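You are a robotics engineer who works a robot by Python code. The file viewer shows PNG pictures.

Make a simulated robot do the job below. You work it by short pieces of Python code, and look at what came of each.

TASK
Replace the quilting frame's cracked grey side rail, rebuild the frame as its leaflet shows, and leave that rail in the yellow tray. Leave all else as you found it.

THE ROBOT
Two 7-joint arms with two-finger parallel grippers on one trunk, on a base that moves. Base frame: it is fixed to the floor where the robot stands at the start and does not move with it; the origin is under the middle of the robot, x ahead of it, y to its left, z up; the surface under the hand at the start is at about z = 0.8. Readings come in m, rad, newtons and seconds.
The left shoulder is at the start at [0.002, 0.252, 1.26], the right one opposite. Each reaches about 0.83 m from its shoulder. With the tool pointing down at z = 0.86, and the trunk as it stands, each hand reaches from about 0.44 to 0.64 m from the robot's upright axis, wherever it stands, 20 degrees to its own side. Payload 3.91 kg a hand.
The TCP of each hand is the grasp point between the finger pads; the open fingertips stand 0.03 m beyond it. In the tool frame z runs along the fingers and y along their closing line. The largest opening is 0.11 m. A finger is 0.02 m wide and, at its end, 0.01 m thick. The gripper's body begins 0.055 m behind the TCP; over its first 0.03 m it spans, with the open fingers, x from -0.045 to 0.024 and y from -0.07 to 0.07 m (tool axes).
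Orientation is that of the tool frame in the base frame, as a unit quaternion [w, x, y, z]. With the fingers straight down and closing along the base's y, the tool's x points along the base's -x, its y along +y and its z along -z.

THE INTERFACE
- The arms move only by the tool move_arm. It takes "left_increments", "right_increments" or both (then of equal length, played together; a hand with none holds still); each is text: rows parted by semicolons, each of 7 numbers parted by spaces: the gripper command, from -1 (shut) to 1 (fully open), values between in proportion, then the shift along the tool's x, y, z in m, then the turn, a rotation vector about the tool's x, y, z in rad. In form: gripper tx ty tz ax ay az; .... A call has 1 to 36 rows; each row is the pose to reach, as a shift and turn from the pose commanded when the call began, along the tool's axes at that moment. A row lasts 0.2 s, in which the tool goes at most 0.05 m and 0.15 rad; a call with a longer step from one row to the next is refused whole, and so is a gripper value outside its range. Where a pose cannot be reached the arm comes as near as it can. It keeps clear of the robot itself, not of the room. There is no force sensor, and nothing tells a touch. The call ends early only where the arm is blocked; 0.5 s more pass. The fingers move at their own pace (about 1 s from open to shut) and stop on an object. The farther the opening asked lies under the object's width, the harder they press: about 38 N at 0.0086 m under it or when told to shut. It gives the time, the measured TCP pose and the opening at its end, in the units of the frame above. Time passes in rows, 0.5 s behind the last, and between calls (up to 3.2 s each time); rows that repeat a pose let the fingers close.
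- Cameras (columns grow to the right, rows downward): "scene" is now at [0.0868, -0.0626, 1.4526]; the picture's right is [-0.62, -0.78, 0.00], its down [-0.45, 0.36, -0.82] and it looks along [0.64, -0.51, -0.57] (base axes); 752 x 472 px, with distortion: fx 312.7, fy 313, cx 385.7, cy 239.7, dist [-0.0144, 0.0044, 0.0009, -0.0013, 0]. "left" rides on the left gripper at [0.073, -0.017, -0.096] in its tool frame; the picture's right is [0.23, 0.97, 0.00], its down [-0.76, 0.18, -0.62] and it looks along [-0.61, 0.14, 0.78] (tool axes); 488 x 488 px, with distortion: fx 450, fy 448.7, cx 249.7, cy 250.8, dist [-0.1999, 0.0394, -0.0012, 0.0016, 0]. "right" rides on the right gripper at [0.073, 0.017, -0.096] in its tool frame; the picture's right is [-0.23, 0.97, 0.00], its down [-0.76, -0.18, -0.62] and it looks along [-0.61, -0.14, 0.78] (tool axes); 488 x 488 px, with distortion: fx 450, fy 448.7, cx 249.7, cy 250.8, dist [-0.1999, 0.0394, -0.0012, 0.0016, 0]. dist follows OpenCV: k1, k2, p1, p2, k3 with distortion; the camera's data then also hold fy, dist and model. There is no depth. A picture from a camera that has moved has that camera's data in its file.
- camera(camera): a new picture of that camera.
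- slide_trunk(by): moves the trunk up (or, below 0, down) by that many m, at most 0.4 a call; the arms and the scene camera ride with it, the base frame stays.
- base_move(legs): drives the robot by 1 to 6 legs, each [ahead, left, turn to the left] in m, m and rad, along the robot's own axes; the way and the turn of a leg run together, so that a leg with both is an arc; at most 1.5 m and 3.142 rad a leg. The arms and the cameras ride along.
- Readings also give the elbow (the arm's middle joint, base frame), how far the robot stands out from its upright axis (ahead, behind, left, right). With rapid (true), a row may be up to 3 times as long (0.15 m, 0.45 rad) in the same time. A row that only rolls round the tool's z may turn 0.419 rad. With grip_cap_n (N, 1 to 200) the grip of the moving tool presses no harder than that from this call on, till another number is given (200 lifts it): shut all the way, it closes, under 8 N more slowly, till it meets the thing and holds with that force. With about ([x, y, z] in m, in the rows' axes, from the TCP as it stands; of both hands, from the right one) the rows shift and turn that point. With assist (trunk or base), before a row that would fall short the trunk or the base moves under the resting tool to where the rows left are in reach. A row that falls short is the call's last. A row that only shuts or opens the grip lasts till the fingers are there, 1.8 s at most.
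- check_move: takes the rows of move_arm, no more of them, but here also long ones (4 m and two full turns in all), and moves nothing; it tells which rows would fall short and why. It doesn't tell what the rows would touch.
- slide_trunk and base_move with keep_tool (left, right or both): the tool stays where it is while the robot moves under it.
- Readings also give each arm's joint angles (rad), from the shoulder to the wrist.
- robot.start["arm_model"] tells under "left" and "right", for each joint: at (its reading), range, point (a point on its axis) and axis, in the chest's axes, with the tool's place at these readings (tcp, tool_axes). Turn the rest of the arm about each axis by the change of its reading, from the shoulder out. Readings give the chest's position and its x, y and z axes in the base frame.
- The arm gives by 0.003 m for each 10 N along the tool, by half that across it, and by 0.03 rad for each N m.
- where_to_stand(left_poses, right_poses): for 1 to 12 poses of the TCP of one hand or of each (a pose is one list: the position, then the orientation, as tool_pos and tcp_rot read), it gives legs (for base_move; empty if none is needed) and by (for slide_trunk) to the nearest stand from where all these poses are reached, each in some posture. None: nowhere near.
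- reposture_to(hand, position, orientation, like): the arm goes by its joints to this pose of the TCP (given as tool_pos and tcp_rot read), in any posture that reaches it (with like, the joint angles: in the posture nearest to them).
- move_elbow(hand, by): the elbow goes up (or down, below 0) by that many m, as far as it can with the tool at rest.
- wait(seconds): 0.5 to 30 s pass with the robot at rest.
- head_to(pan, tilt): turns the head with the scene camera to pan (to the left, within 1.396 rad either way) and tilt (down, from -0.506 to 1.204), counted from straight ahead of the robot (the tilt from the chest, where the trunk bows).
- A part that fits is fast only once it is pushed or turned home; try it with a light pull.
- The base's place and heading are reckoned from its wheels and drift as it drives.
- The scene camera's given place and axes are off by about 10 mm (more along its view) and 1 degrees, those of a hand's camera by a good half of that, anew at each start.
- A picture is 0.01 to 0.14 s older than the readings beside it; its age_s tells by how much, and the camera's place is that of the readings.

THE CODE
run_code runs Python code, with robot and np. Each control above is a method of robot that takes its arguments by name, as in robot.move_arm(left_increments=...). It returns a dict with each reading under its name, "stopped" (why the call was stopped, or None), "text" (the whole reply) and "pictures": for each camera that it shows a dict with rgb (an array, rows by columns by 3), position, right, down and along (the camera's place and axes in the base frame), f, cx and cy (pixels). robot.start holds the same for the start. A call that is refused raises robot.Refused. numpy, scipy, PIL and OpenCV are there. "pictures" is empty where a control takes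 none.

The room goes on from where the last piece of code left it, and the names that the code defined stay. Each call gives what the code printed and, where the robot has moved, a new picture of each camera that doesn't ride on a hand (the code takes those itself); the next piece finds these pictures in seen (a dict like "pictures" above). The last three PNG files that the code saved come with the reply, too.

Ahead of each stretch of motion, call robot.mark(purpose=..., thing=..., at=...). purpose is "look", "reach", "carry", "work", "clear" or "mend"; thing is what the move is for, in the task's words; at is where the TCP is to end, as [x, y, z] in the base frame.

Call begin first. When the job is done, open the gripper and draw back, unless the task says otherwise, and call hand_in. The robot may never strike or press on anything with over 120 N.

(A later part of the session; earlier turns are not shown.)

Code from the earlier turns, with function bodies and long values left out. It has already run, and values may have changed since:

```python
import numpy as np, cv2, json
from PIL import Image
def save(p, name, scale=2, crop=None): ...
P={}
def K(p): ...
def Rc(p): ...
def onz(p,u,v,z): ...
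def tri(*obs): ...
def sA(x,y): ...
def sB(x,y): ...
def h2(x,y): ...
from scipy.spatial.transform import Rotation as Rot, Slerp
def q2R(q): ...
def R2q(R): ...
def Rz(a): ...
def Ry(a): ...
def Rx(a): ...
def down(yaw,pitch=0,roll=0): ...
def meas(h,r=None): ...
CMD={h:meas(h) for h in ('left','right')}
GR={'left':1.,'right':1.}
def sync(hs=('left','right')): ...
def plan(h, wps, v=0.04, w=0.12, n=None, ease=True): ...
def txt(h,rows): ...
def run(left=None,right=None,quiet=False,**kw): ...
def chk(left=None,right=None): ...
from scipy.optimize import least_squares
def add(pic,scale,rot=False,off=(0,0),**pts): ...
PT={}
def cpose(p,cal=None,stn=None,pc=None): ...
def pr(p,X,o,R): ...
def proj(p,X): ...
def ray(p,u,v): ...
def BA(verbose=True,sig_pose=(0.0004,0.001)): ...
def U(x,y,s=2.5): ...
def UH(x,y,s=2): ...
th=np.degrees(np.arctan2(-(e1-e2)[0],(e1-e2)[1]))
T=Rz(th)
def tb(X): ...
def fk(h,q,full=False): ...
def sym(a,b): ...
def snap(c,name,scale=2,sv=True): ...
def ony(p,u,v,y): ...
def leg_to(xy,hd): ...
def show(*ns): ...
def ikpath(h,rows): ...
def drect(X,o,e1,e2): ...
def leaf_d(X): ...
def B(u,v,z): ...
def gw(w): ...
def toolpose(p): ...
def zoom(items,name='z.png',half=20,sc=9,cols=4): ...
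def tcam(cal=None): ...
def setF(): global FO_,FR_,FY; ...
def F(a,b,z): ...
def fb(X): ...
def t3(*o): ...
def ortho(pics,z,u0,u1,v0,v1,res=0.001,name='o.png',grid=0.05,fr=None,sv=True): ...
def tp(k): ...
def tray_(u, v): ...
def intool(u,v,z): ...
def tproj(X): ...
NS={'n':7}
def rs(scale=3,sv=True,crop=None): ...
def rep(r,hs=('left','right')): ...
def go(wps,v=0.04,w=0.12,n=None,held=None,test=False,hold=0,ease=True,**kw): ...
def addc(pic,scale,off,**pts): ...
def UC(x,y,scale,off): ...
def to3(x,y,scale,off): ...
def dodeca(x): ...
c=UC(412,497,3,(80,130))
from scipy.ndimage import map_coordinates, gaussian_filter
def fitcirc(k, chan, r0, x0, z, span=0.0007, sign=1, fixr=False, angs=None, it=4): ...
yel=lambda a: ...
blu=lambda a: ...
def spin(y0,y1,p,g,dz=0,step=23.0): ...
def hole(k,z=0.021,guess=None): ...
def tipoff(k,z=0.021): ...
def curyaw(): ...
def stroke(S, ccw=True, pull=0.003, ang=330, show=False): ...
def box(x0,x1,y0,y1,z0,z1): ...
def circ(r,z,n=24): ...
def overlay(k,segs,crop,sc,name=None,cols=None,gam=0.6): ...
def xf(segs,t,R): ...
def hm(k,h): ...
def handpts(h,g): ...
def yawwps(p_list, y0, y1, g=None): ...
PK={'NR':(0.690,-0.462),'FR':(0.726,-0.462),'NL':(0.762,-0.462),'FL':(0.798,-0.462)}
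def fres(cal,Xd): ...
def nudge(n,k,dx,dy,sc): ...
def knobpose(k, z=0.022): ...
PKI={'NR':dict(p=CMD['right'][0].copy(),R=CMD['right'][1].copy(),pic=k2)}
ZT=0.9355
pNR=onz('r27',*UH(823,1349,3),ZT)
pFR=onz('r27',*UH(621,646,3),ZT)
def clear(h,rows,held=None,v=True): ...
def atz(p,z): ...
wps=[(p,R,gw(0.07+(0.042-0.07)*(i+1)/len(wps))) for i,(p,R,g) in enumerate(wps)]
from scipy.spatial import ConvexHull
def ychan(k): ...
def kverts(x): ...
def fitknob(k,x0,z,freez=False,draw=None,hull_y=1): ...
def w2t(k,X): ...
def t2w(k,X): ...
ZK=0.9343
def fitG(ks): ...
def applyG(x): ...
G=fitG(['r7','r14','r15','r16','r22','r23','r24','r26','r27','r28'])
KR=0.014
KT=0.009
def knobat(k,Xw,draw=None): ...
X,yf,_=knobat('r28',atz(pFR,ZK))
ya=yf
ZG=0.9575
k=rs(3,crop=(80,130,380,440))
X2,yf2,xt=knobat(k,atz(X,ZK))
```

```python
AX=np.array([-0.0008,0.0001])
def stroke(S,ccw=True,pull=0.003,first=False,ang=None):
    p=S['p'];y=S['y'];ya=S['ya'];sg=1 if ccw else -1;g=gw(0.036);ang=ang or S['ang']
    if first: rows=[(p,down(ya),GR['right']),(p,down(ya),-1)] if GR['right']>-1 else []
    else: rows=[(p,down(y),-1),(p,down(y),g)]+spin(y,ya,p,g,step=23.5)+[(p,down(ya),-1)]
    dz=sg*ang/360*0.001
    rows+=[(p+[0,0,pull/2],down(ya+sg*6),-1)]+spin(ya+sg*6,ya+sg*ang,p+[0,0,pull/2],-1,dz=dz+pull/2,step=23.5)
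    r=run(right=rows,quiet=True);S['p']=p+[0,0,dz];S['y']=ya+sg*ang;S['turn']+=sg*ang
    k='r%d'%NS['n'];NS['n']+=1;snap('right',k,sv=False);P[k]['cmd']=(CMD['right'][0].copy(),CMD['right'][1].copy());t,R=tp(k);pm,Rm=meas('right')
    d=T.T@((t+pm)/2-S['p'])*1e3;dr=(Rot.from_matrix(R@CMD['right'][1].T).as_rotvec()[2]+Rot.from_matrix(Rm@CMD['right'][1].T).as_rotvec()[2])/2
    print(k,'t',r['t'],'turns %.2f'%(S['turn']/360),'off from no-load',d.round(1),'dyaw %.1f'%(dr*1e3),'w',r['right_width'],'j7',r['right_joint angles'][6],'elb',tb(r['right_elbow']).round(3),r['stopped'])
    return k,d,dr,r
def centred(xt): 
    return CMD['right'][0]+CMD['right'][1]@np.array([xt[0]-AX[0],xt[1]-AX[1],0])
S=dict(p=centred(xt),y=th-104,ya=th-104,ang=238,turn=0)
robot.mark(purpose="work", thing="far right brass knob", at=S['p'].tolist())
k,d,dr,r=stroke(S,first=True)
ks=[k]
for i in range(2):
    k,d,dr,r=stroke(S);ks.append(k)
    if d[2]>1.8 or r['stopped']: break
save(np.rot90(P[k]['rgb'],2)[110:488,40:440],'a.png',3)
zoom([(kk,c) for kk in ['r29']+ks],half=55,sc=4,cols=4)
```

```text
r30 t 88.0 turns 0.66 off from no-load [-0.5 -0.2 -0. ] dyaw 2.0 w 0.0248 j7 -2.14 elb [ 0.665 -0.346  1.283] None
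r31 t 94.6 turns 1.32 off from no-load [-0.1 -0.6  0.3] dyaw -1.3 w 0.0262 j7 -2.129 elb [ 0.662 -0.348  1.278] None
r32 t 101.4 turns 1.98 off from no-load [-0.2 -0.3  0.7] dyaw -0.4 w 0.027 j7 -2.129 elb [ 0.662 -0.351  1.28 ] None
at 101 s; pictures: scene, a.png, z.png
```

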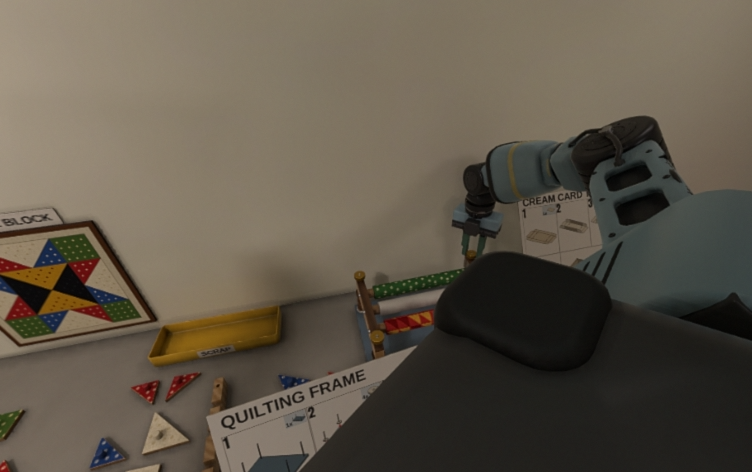

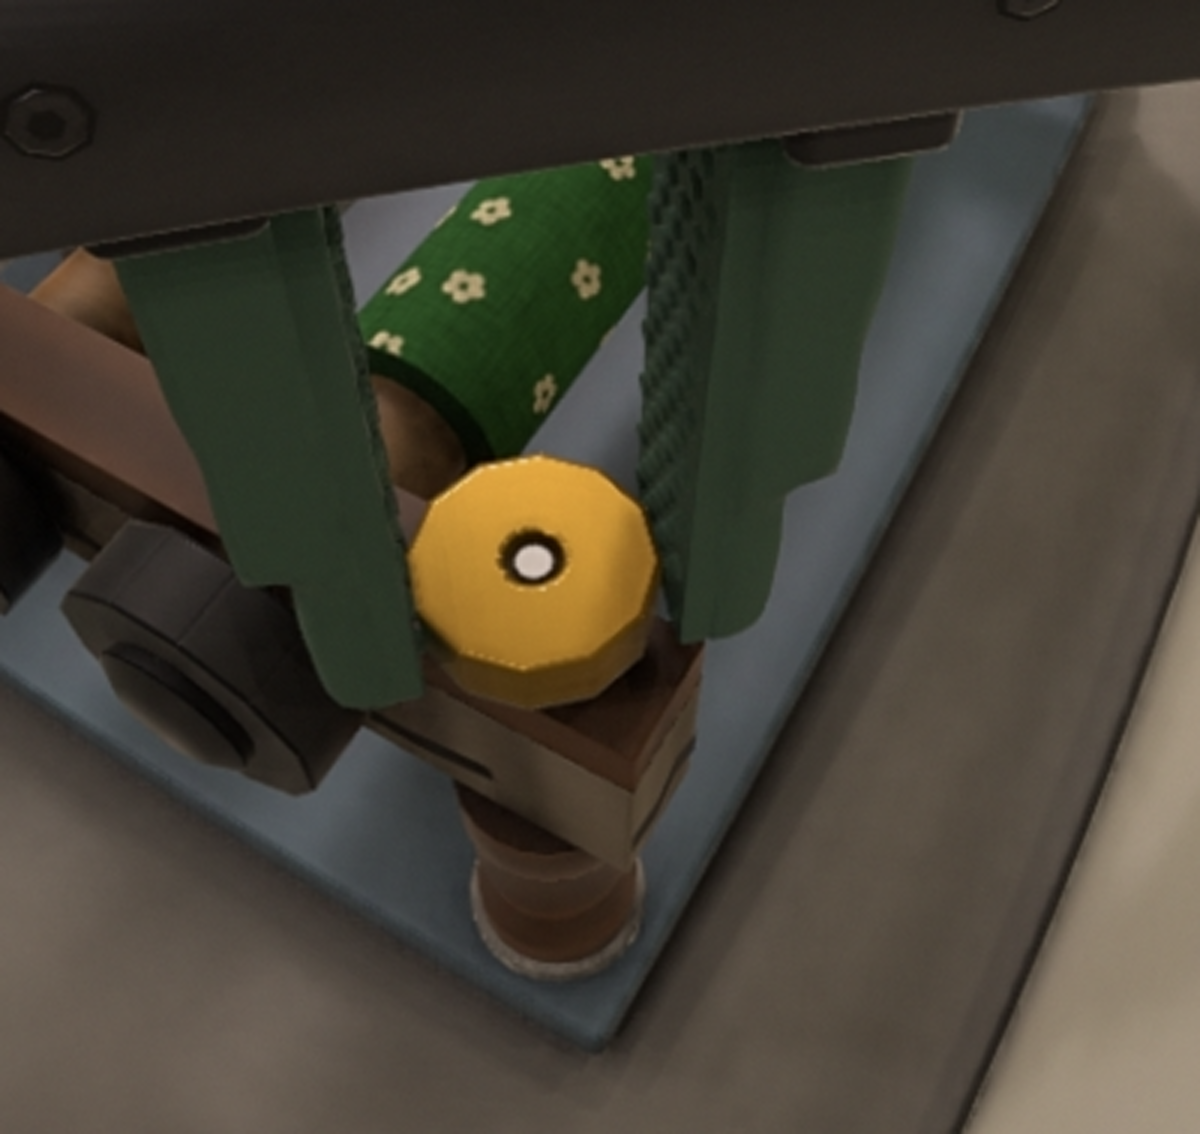

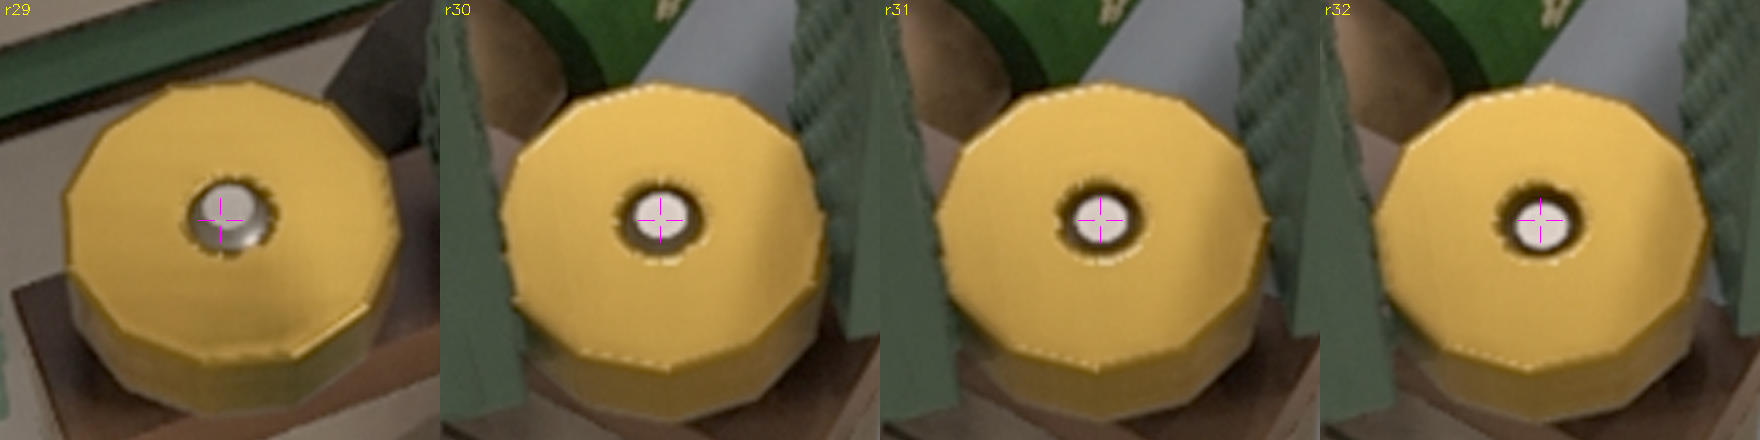

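```python
def tiparea(k):
    a=P[k]['rgb'].astype(float);cc=np.array(c);yy,xx=np.mgrid[:488,:488];rr=np.hypot(xx-cc[0],yy-(cc[1]-1.5))
    ring=np.median(a[(rr>16)&(rr<24)][:,0]);return int(((rr<11)&(a[...,2]>0.55*ring)).sum())
print([(kk,tiparea(kk)) for kk in('r13','r17','r18','r19','r20','r30','r31','r32')])
ks=[]
for i in range(3):
    k,d,dr,r=stroke(S);ks.append(k);print(tiparea(k))
    if d[2]>1.8 or r['stopped'] or tiparea(k)<25: break
zoom([(kk,c) for kk in ks],half=55,sc=4,cols=4)
```

```text
[('r13', 106), ('r17', 103), ('r18', 82), ('r19', 0), ('r20', 0), ('r30', 111), ('r31', 110), ('r32', 105)]
r33 t 108.1 turns 2.64 off from no-load [-0.  -0.4  0.5] dyaw 1.6 w 0.0257 j7 -2.133 elb [ 0.662 -0.352  1.282] None
105
r34 t 114.7 turns 3.31 off from no-load [-0.4  0.3  0.6] dyaw -1.9 w 0.0253 j7 -2.128 elb [ 0.662 -0.35   1.28 ] None
102
r35 t 121.3 turns 3.97 off from no-load [-0.4  0.3  2.9] dyaw 1.2 w 0.0266 j7 -2.133 elb [ 0.666 -0.351  1.282] None
1
at 121 s; pictures: scene, z.png
```

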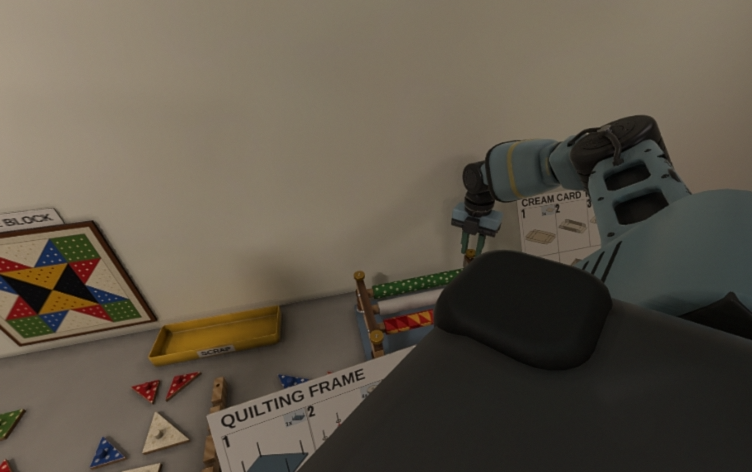

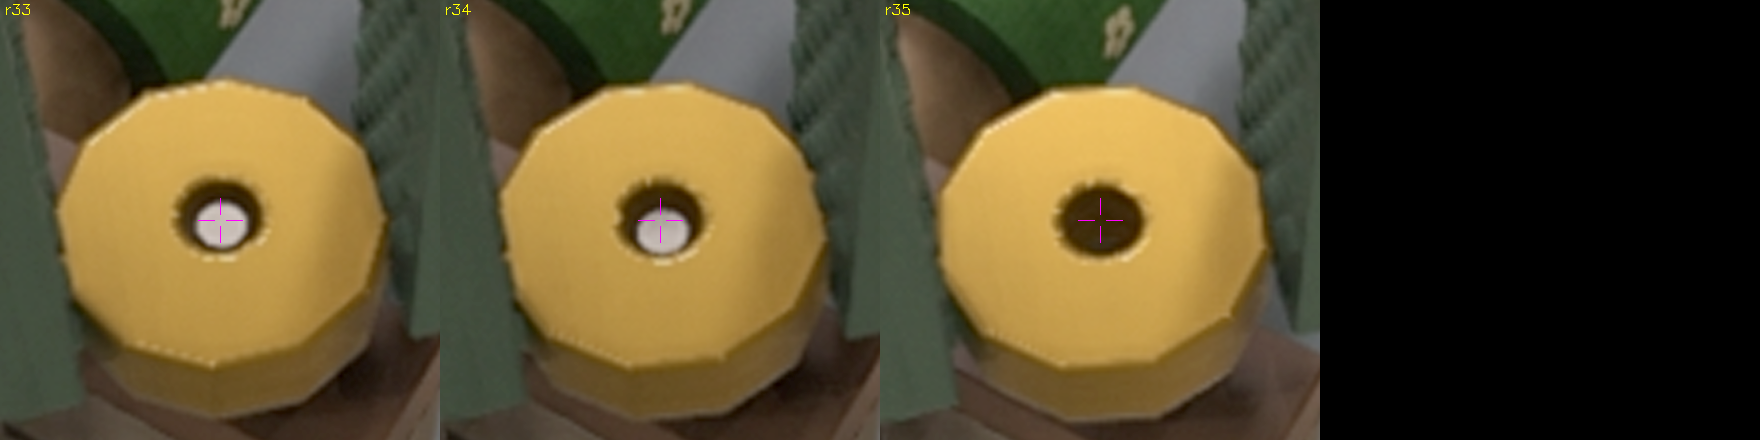

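```python
ROD={'FR':S['p'].copy()}
def park_knob(name,S,via):
    u,v=PK[name];p=CMD['right'][0]
    robot.mark(purpose="carry", thing={'FR':'far right','NL':'near left','FL':'far left'}[name]+" brass knob", at=B(u,v,0.8365).tolist())
    rows=plan('right',[(p+[0,0,0.02],None,None)],n=4,ease=False);sv=CMD['right'];CMD['right']=rows[-1][:2]
    rows+=plan('right',yawwps(via+[B(u,v,0.93),B(u,v,0.858)],S['y'],th),w=0.14);CMD['right']=sv
    rows+=[(B(u,v,z),down(th),-1) for z in(0.848,0.841,0.8375,0.8358)]
    cc=clear('right',rows);assert cc[:,:4].min()>0.004 and len(rows)<=36
    run(right=rows);return rs(3,crop=(80,130,380,440))
k=park_knob('FR',S,[B(0.80,-0.39,1.0)])
```

```text
clear hand 0.033@5 arm 0.098@0 held 9.000@0 wall 0.013 ikerr 0.0002 n=26 q [-0.43  0.63  0.94  1.5   0.81 -1.61 -0.14] elb [ 0.424 -0.397  1.034]
t 126.8 None right F [-0.062  -0.1335  0.8365] dpF [ 0.1 -1.   0.7] drF [-3.9 -2.1  5.2] w 0.0266 q [-0.49  0.67  0.91  1.5   0.87 -1.56 -0.11] elb [ 0.425 -0.41   1.048] chz 1.2623
r36 cam-tool F [-0.0615 -0.1325  0.8371] dpF [0.6 0.1 1.3] drF [-0.3 -3.6  3.3]
at 127 s; pictures: scene, r36.png
```

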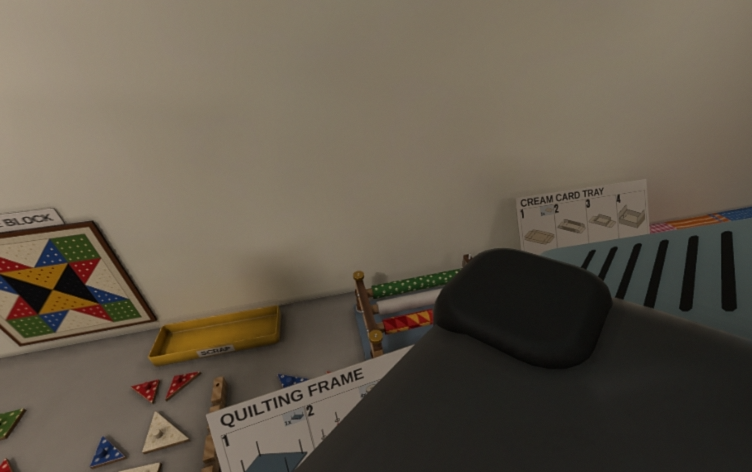

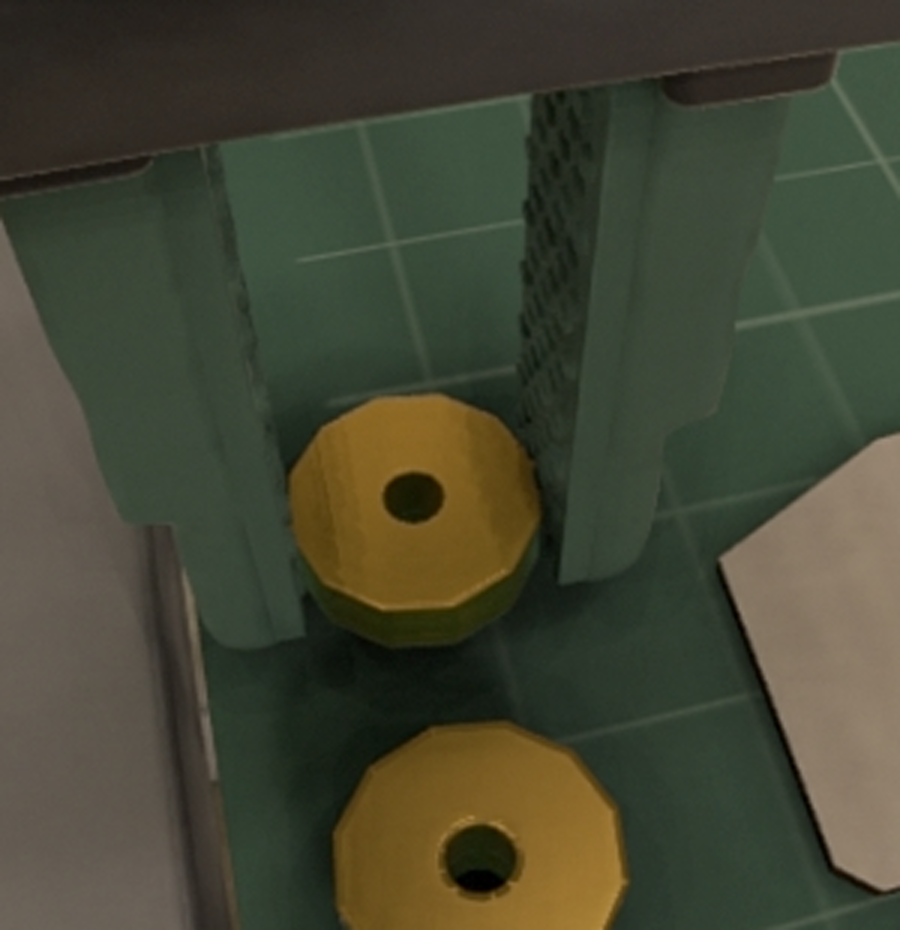

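```python
def release_up(name,w=0.038):
    p_,R=CMD['right'];run(right=[(p_,R,gw(w))],quiet=True);k=rs(sv=False);PKI[name]=dict(p=p_.copy(),R=R.copy(),pic=k)
robot.mark(purpose="clear", thing="far right brass knob", at=B(0.726,-0.462,0.90).tolist())
release_up('FR')
nr=B(0.7522,-0.3227,0);FY=th+0.96;FO_=nr;FR_=Rz(FY)
robot.mark(purpose="reach", thing="near left brass knob", at=F(0,0.3,ZG).tolist())
u,v=PK['FR']
go([(B(u,v,0.88),None,None),(B(0.74,-0.43,1.0),None,None),(B(0.77,-0.28,1.07),down(th-20),gw(0.06))])
rows=plan('right',yawwps([F(0,0.3,1.06),F(0,0.3,0.96)],th-20,th-110),w=0.14);cc=clear('right',rows);print(cc[:,:2].round(3).T)
```

```text
r37 cam-tool F [-0.0616 -0.1324  0.8371] dpF [0.5 0.2 1.3] drF [-0.2 -3.6  3.3]
clear hand 0.094@0 arm 0.130@9 held 9.000@0 wall 0.198 ikerr 0.0002 n=10 q [-0.42  1.1   0.91  2.    1.3  -2.01  1.02] elb [ 0.531 -0.432  1.138]
t 130.0 None right F [0.019  0.0422 1.0702] dpF [ 0.5 -0.2  0.2] drF [2.1 1.9 1.1] w 0.0623 q [-0.7   1.17  1.08  2.01  1.41 -1.86  1.05] elb [ 0.524 -0.451  1.177] chz 1.2608
clear hand 0.072@10 arm 0.090@12 held 9.000@0 wall 0.199 ikerr 0.1047 n=13 q [-0.74  2.47  0.15  2.03  1.85 -0.56  3.  ] elb [ 0.695 -0.194  1.401]
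[[0.104 0.106 0.097 0.087 0.085 0.084 0.083 0.083 0.084 0.078 0.072 0.073 0.076]
 [0.141 0.134 0.129 0.127 0.13  0.136 0.145 0.155 0.157 0.137 0.115 0.097 0.09 ]]
at 130 s; pictures: scene
```

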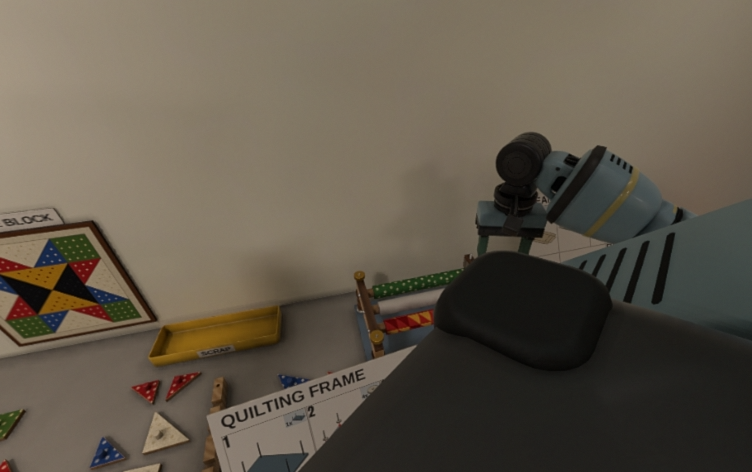

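```python
wps=[(p,R,gw(0.042)) for p,R,g in yawwps([F(0,0.3,1.04),F(0,0.3,1.0)],th-20,th-70)]
rows=go(wps,w=0.14,test=True)
ik=ikpath('right',rows+plan('right',[(F(0,0.3,1.0),down(th-70),None)],n=1)+[(F(0,0.3,0.958),down(th-70+a),-1) for a in range(0,331,15)])
for q,pts,e in ik[len(rows)+1::4]: 
    f=np.linspace(0,1,13)[:,None];print(q.round(2),tb(pts[3]).round(3),round(min(leaf_d(pts[3]+f*(pts[5]-pts[3])).min(),leaf_d(pts[1]+f*(pts[3]-pts[1])).min())-0.068,3))
save(np.rot90(P['r37']['rgb'],2)[130:440,80:380],'a.png',2)
```

```text
clear hand 0.072@8 arm 0.113@8 held 9.000@0 wall 0.200 ikerr 0.0001 n=9 q [-0.93  2.02  0.72  2.07  1.59 -1.14  2.69] elb [ 0.69  -0.297  1.319]
every row is in reach
[-1.03  2.06  0.7   2.03  1.52 -1.03  2.72] [ 0.699 -0.283  1.306] 0.088
[-1.02  2.07  0.68  2.03  1.53 -1.02  1.68] [ 0.699 -0.282  1.309] 0.088
[-1.01  2.08  0.67  2.03  1.53 -1.02  0.63] [ 0.699 -0.281  1.311] 0.088
[-1.    2.08  0.65  2.03  1.53 -1.01 -0.42] [ 0.699 -0.279  1.313] 0.088
[-0.99  2.09  0.64  2.03  1.54 -1.   -1.46] [ 0.7   -0.278  1.314] 0.088
[-0.98  2.09  0.63  2.03  1.54 -0.99 -2.51] [ 0.7   -0.277  1.316] 0.088
at 130 s; pictures: scene, a.png
```

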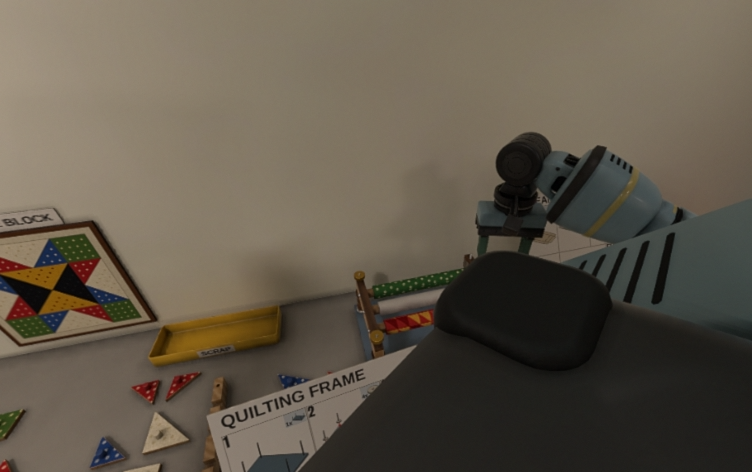

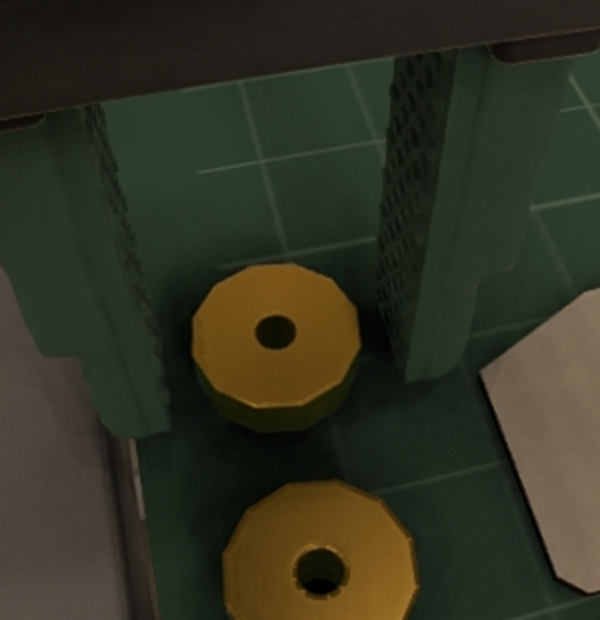

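```python
go(wps,w=0.14)
k=rs(3,crop=(40,110,440,488));X,yf,_=knobat(k,F(0,0.3,ZK),'a.png');print(fb(X),yf-th)
```

```text
clear hand 0.072@8 arm 0.113@8 held 9.000@0 wall 0.200 ikerr 0.0001 n=9 q [-0.93  2.02  0.72  2.07  1.59 -1.14  2.69] elb [ 0.69  -0.297  1.319]
t 132.3 None right F [0.0006 0.2985 1.002 ] dpF [ 0.6 -1.5  2. ] drF [-1.1 -6.2  1.9] w 0.0425 q [-0.9   2.05  0.66  2.06  1.6  -1.1   2.69] elb [ 0.688 -0.294  1.33 ] chz 1.2619
r38 cam-tool F [-0.0002  0.2994  1.0011] dpF [-0.2 -0.6  1.1] drF [-1.  -4.9  2.3]
r38 sil [-0.  -1.6] hole [ 0.6 -1.7  3.7] z 0.0668 dphi 5.0 e 0.22 0.075 tb [ 0.7455 -0.0234  0.9343]
[-0.0017  0.2993  0.9343] -74.83397309834798
at 132 s; pictures: scene, r38.png, a.png
```

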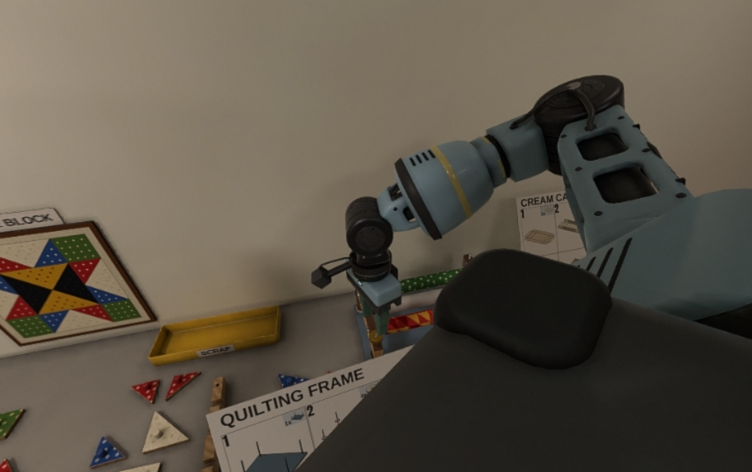

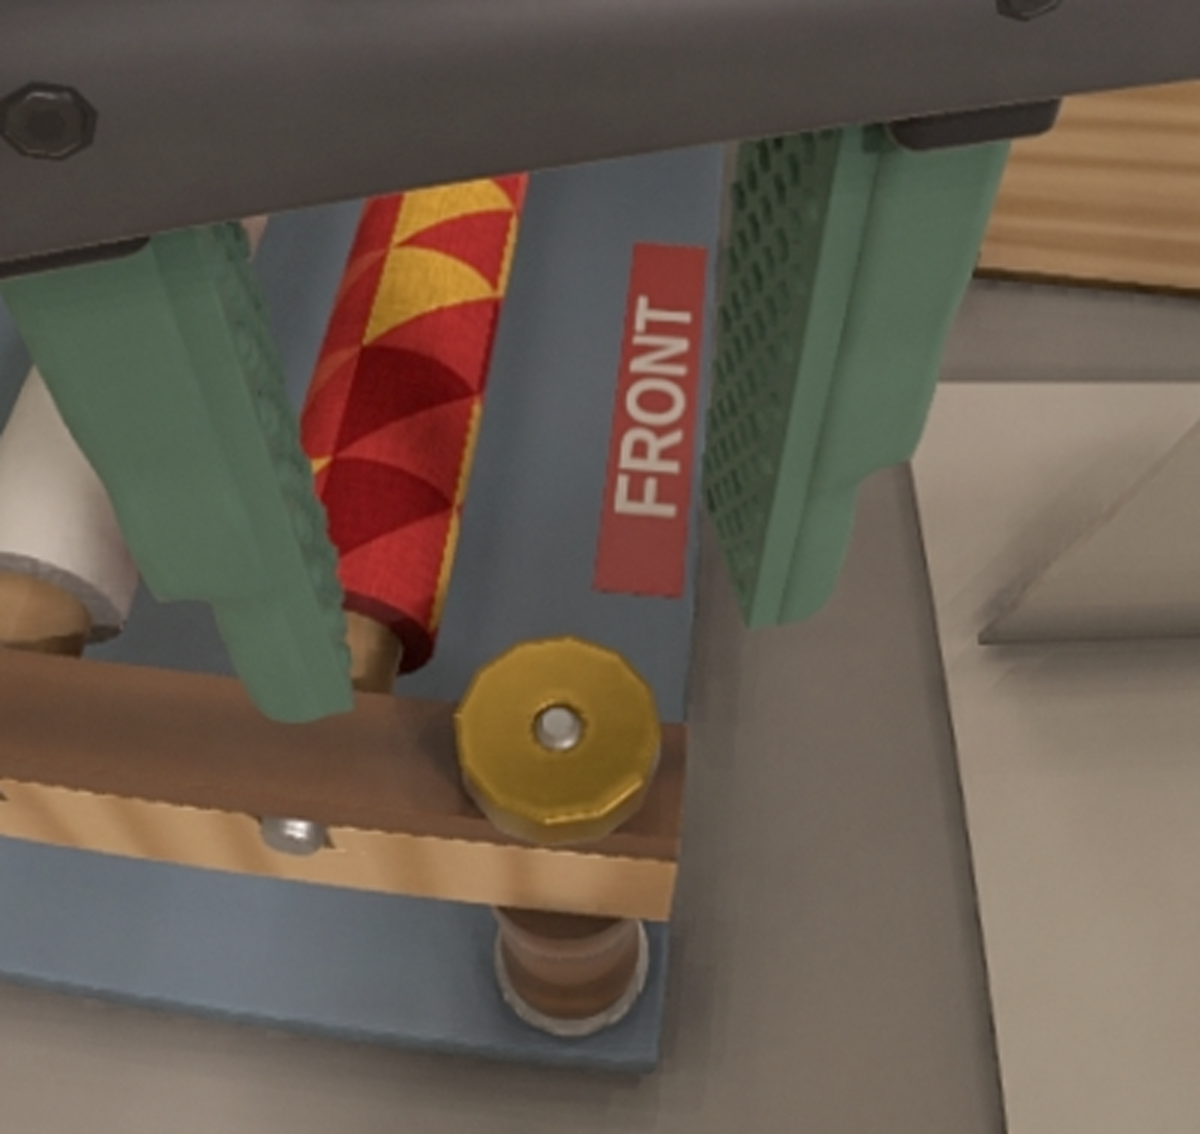

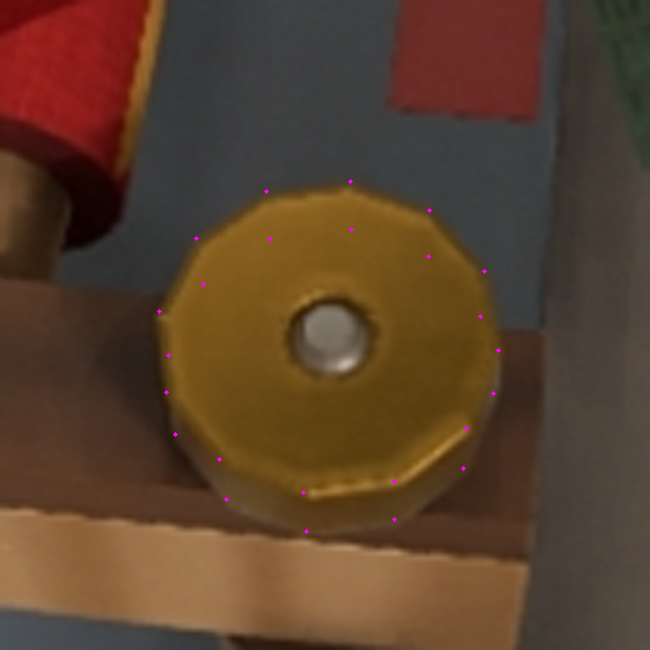

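```python
def unscrew(name,label,X,ya,ang,nmax):
    go([(atz(X,ZG),down(ya),gw(0.038))],v=0.015)
    k=rs(sv=False);X2,yf2,xt=knobat(k,atz(X,ZK));assert np.abs(xt[:2]-AX).max()<0.003
    S=dict(p=centred(xt),y=ya,ya=ya,ang=ang,turn=0);ks=[k]
    cc=clear('right',spin(ya,ya+ang,S['p'],gw(0.036),step=12));assert cc[:,:4].min()>0.004
    robot.mark(purpose="work", thing=label, at=S['p'].tolist())
    for i in range(nmax):
        k,d,dr,r=stroke(S,first=(i==0));ks.append(k)
        if d[2]>1.9 or r['stopped'] or np.abs(d[:2]).max()>2.5: break
    zoom([(kk,c) for kk in ks],half=55,sc=4,cols=4);ROD[name]=S['p'].copy()
    return S
S=unscrew('NL',"near left brass knob",X,yf,330,5)
```

```text
clear hand 0.072@1 arm 0.086@3 held 9.000@0 wall 0.211 ikerr 0.0002 n=4 q [-1.01  2.09  0.64  2.03  1.53 -1.    2.82] elb [ 0.7   -0.278  1.315]
t 133.5 None right F [-0.0007  0.2987  0.9588] dpF [ 1.  -0.6  1.3] drF [-2.7 -0.7 -1.5] w 0.0385 q [-0.94  2.14  0.55  2.03  1.57 -0.94  2.82] elb [ 0.701 -0.27   1.331] chz 1.2614
r39 cam-tool F [-0.0018  0.2989  0.958 ] dpF [-0.1 -0.4  0.5] drF [-4.  -1.4 -2.4]
r39 sil [-1.5  0.2] hole [-1.  -0.   3.7] z 0.0237 dphi -3.3 e 0.27 0.144 tb [ 0.7457 -0.025   0.9343]
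clear hand 0.029@8 arm 0.086@0 held 9.000@0 wall 0.171 ikerr 0.0002 n=29 q [-0.94  2.14  0.54  2.03  1.57 -0.93 -2.94] elb [ 0.7   -0.268  1.331]
r40 t 137.6 turns 0.92 off from no-load [-0.2  0.1  0.9] dyaw -1.0 w 0.0252 j7 -2.944 elb [ 0.7   -0.268  1.333] None
r41 t 145.6 turns 1.83 off from no-load [-0.1 -0.4  0.9] dyaw 1.8 w 0.0266 j7 -2.95 elb [ 0.698 -0.27   1.332] None
r42 t 153.8 turns 2.75 off from no-load [ 0.1 -0.1  0.5] dyaw 0.6 w 0.0264 j7 -2.953 elb [ 0.7   -0.271  1.328] None
r43 t 162.1 turns 3.67 off from no-load [-0.9 -0.9  2.9] dyaw 1.7 w 0.0249 j7 -2.953 elb [ 0.698 -0.267  1.338] None
at 162 s; pictures: scene, z.png
```

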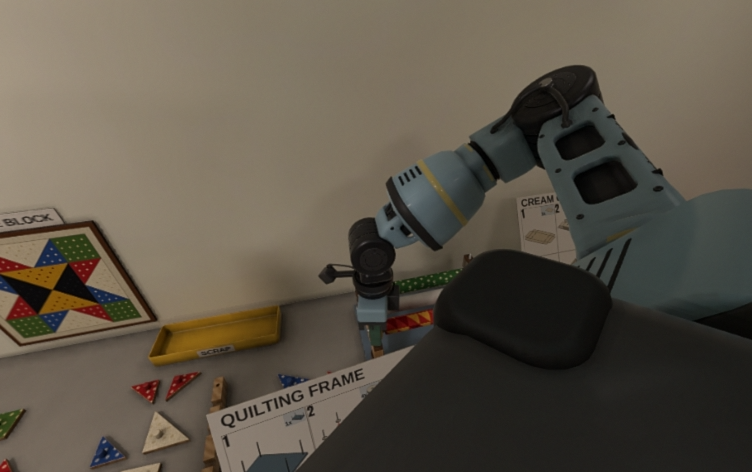

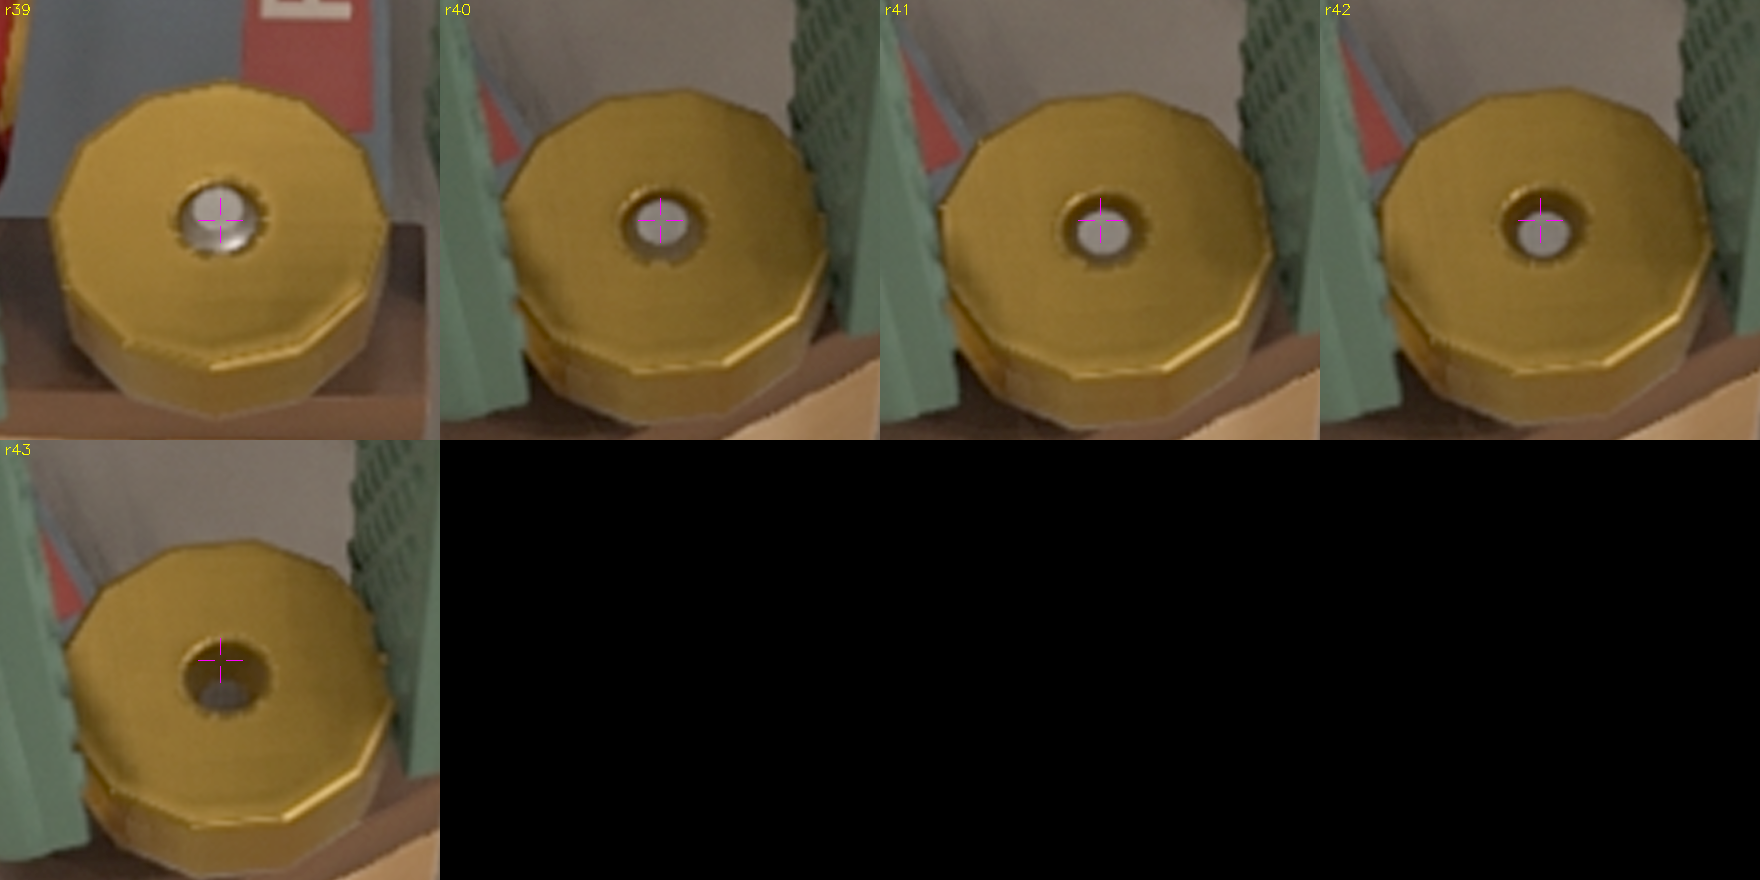

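```python
def runlong(rows,**kw):
    n=int(np.ceil(len(rows)/36));L=int(np.ceil(len(rows)/n))
    for i in range(n):
        r=run(right=rows[i*L:(i+1)*L],quiet=i<n-1,**kw)
        assert not r['stopped']
    return r
def chain(*parts):
    # each part is a function giving rows from the then-current commanded pose
    sv=CMD['right'];g0=GR['right'];rows=[]
    try:
        for f in parts:
            rows+=f() if callable(f) else f;CMD['right']=rows[-1][:2];GR['right']=rows[-1][2]
    finally: CMD['right']=sv;GR['right']=g0
    return rows
def park_knob(name,S,via):
    u,v=PK[name];p=CMD['right'][0]
    robot.mark(purpose="carry", thing={'FR':'far right','NL':'near left','FL':'far left'}[name]+" brass knob", at=B(u,v,0.8365).tolist())
    rows=chain(lambda:plan('right',[(p+[0,0,0.024],None,None)],n=4,ease=False),lambda:plan('right',yawwps(via+[B(u,v,0.95),B(u,v,0.858)],S['y'],th),w=0.146),[(B(u,v,z),down(th),-1) for z in(0.848,0.841,0.8375,0.8355)])
    cc=clear('right',rows);assert cc[:,:4].min()>0.004 and cc[:,4].max()<0.003
    runlong(rows);return rs(2,crop=(80,130,380,488))
k=park_knob('NL',S,[B(0.79,-0.12,1.005),B(0.78,-0.38,1.0)])
```

```text
clear hand 0.055@39 arm 0.093@39 held 9.000@0 wall 0.127 ikerr 0.0002 n=40 q [-0.23  0.65  0.94  1.37  0.67 -1.67 -0.23] elb [ 0.466 -0.374  1.019]
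t 170.9 None right F [ 0.0079 -0.1394  0.8361] dpF [0.4 0.  0.6] drF [-2.  -0.2  1.2] w 0.0002 q [-0.41  0.76  0.83  1.37  0.89 -1.53 -0.1 ] elb [ 0.461 -0.407  1.055] chz 1.2622
r44 cam-tool F [ 0.0076 -0.1404  0.8358] dpF [ 0.2 -1.   0.3] drF [ 1.2 -2.1 -0.7]
at 171 s; pictures: scene, r44.png
```

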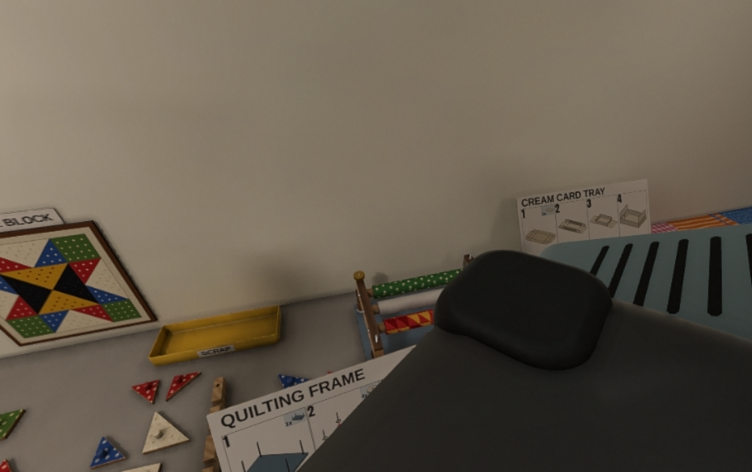

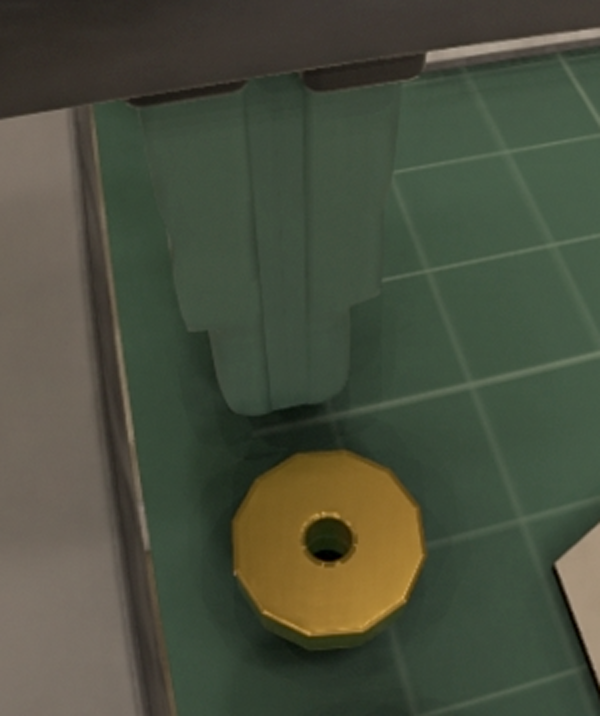

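```python
snap('scene','s5',sv=False);snap('left','l5',2)
im=P['s5']['rgb'];a=np.clip((im/255.)**0.6*255,0,255).astype(np.uint8);b=np.clip((P['s4']['rgb']/255.)**0.6*255,0,255).astype(np.uint8)
save(np.hstack([b[230:400,270:490],a[230:400,270:490]]),'a.png',4)
save(np.rot90(P['r44']['rgb'],2),'b.png',2)
```

```text
at 171 s; pictures: l5.png, a.png, b.png
```

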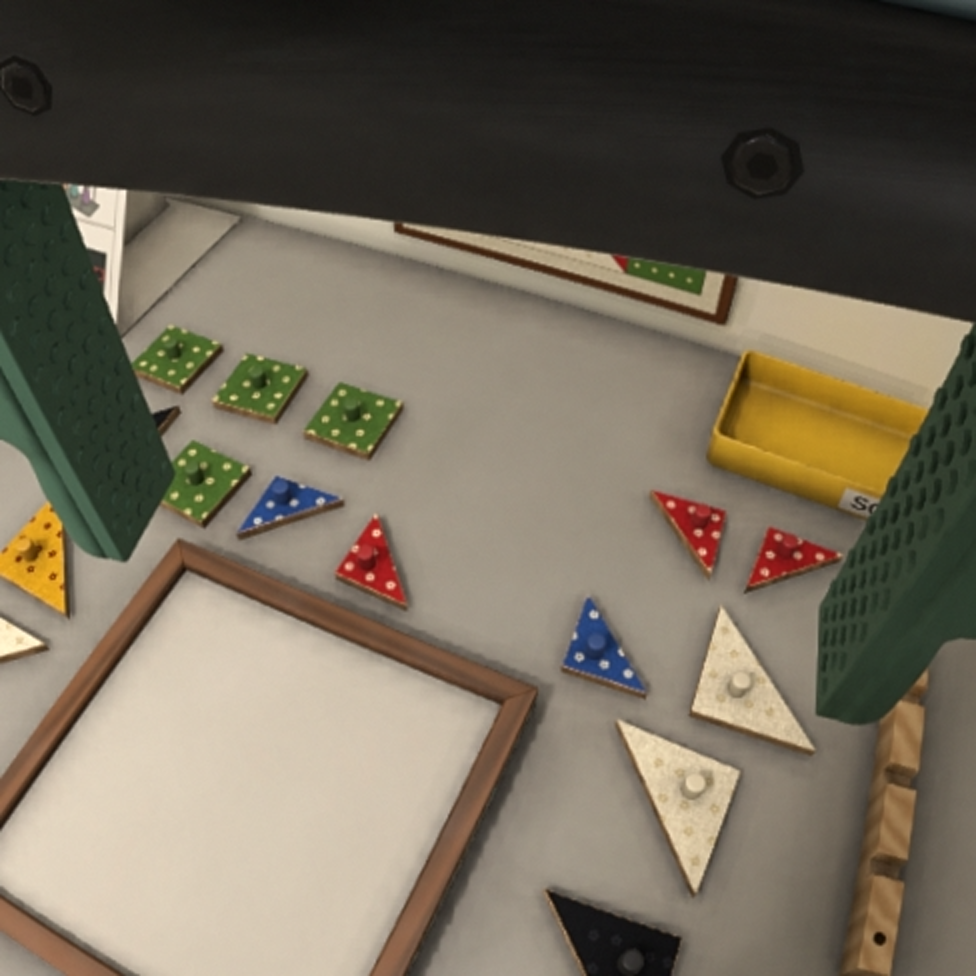

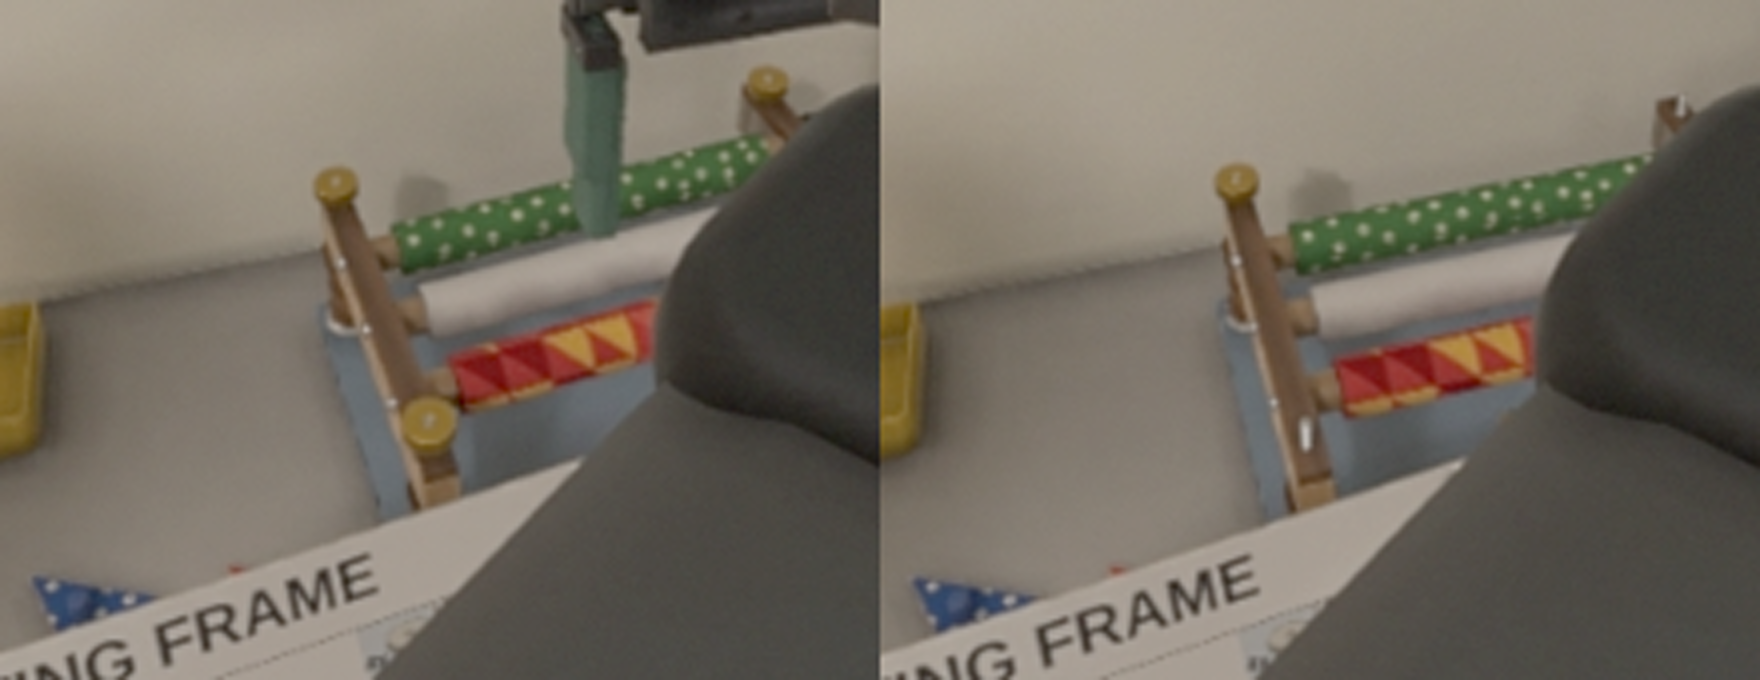

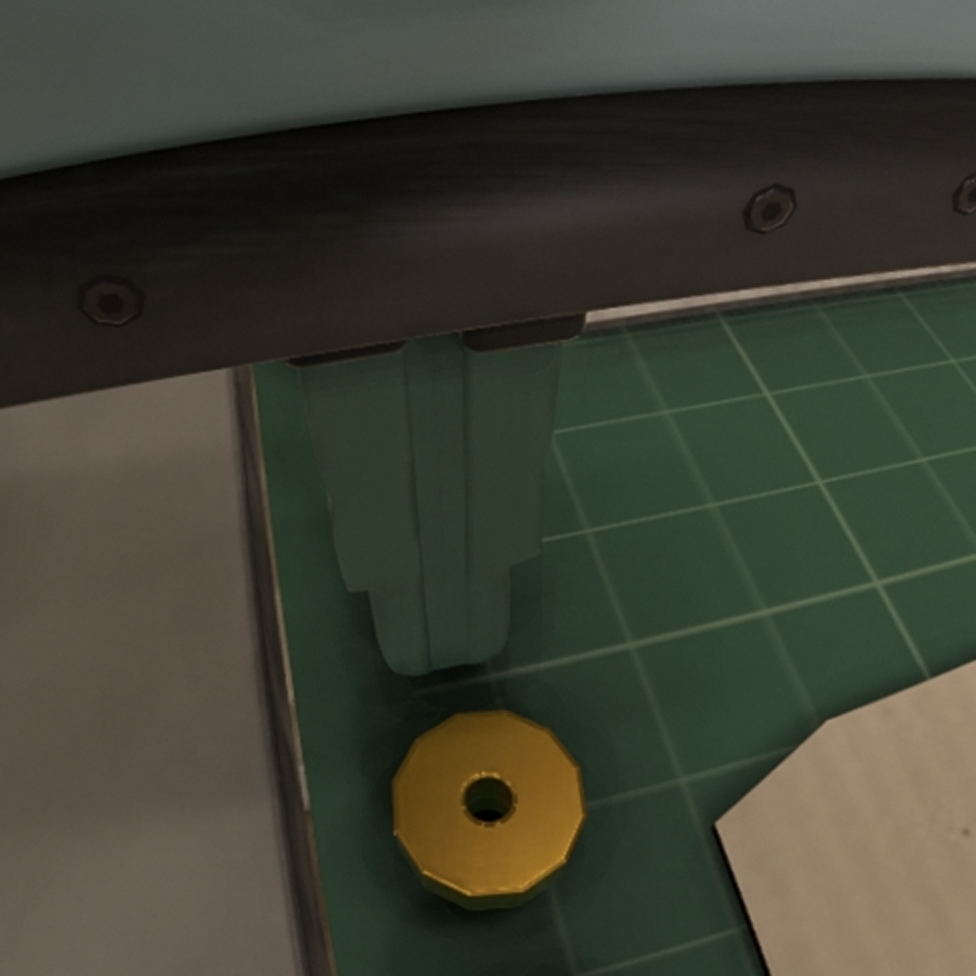

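```python
robot.mark(purpose="mend", thing="dropped near left brass knob", at=B(0.67,-0.17,1.17).tolist())
u,v=PK['NL']
go([(B(u,v,0.88),None,None),(B(0.75,-0.44,1.0),None,gw(0.06)),(B(0.69,-0.33,1.13),down(th),1)])
k=rs(3)
```

```text
clear hand 0.061@0 arm 0.102@0 held 9.000@0 wall 0.206 ikerr 0.0002 n=10 q [-1.    0.98  1.56  2.18  1.57 -2.01  0.65] elb [ 0.45  -0.474  1.19 ]
t 173.4 None right F [-0.0616 -0.0072  1.1298] dpF [ 0.7 -0.9 -0.2] drF [-6.  -0.7  1.2] w 0.1094 q [-0.99  0.98  1.55  2.18  1.56 -2.02  0.65] elb [ 0.451 -0.473  1.19 ] chz 1.2626
r45 cam-tool F [-0.0622 -0.0068  1.1291] dpF [ 0.1 -0.6 -0.9] drF [-3.  -1.4 -0.5]
at 173 s; pictures: scene, r45.png
```

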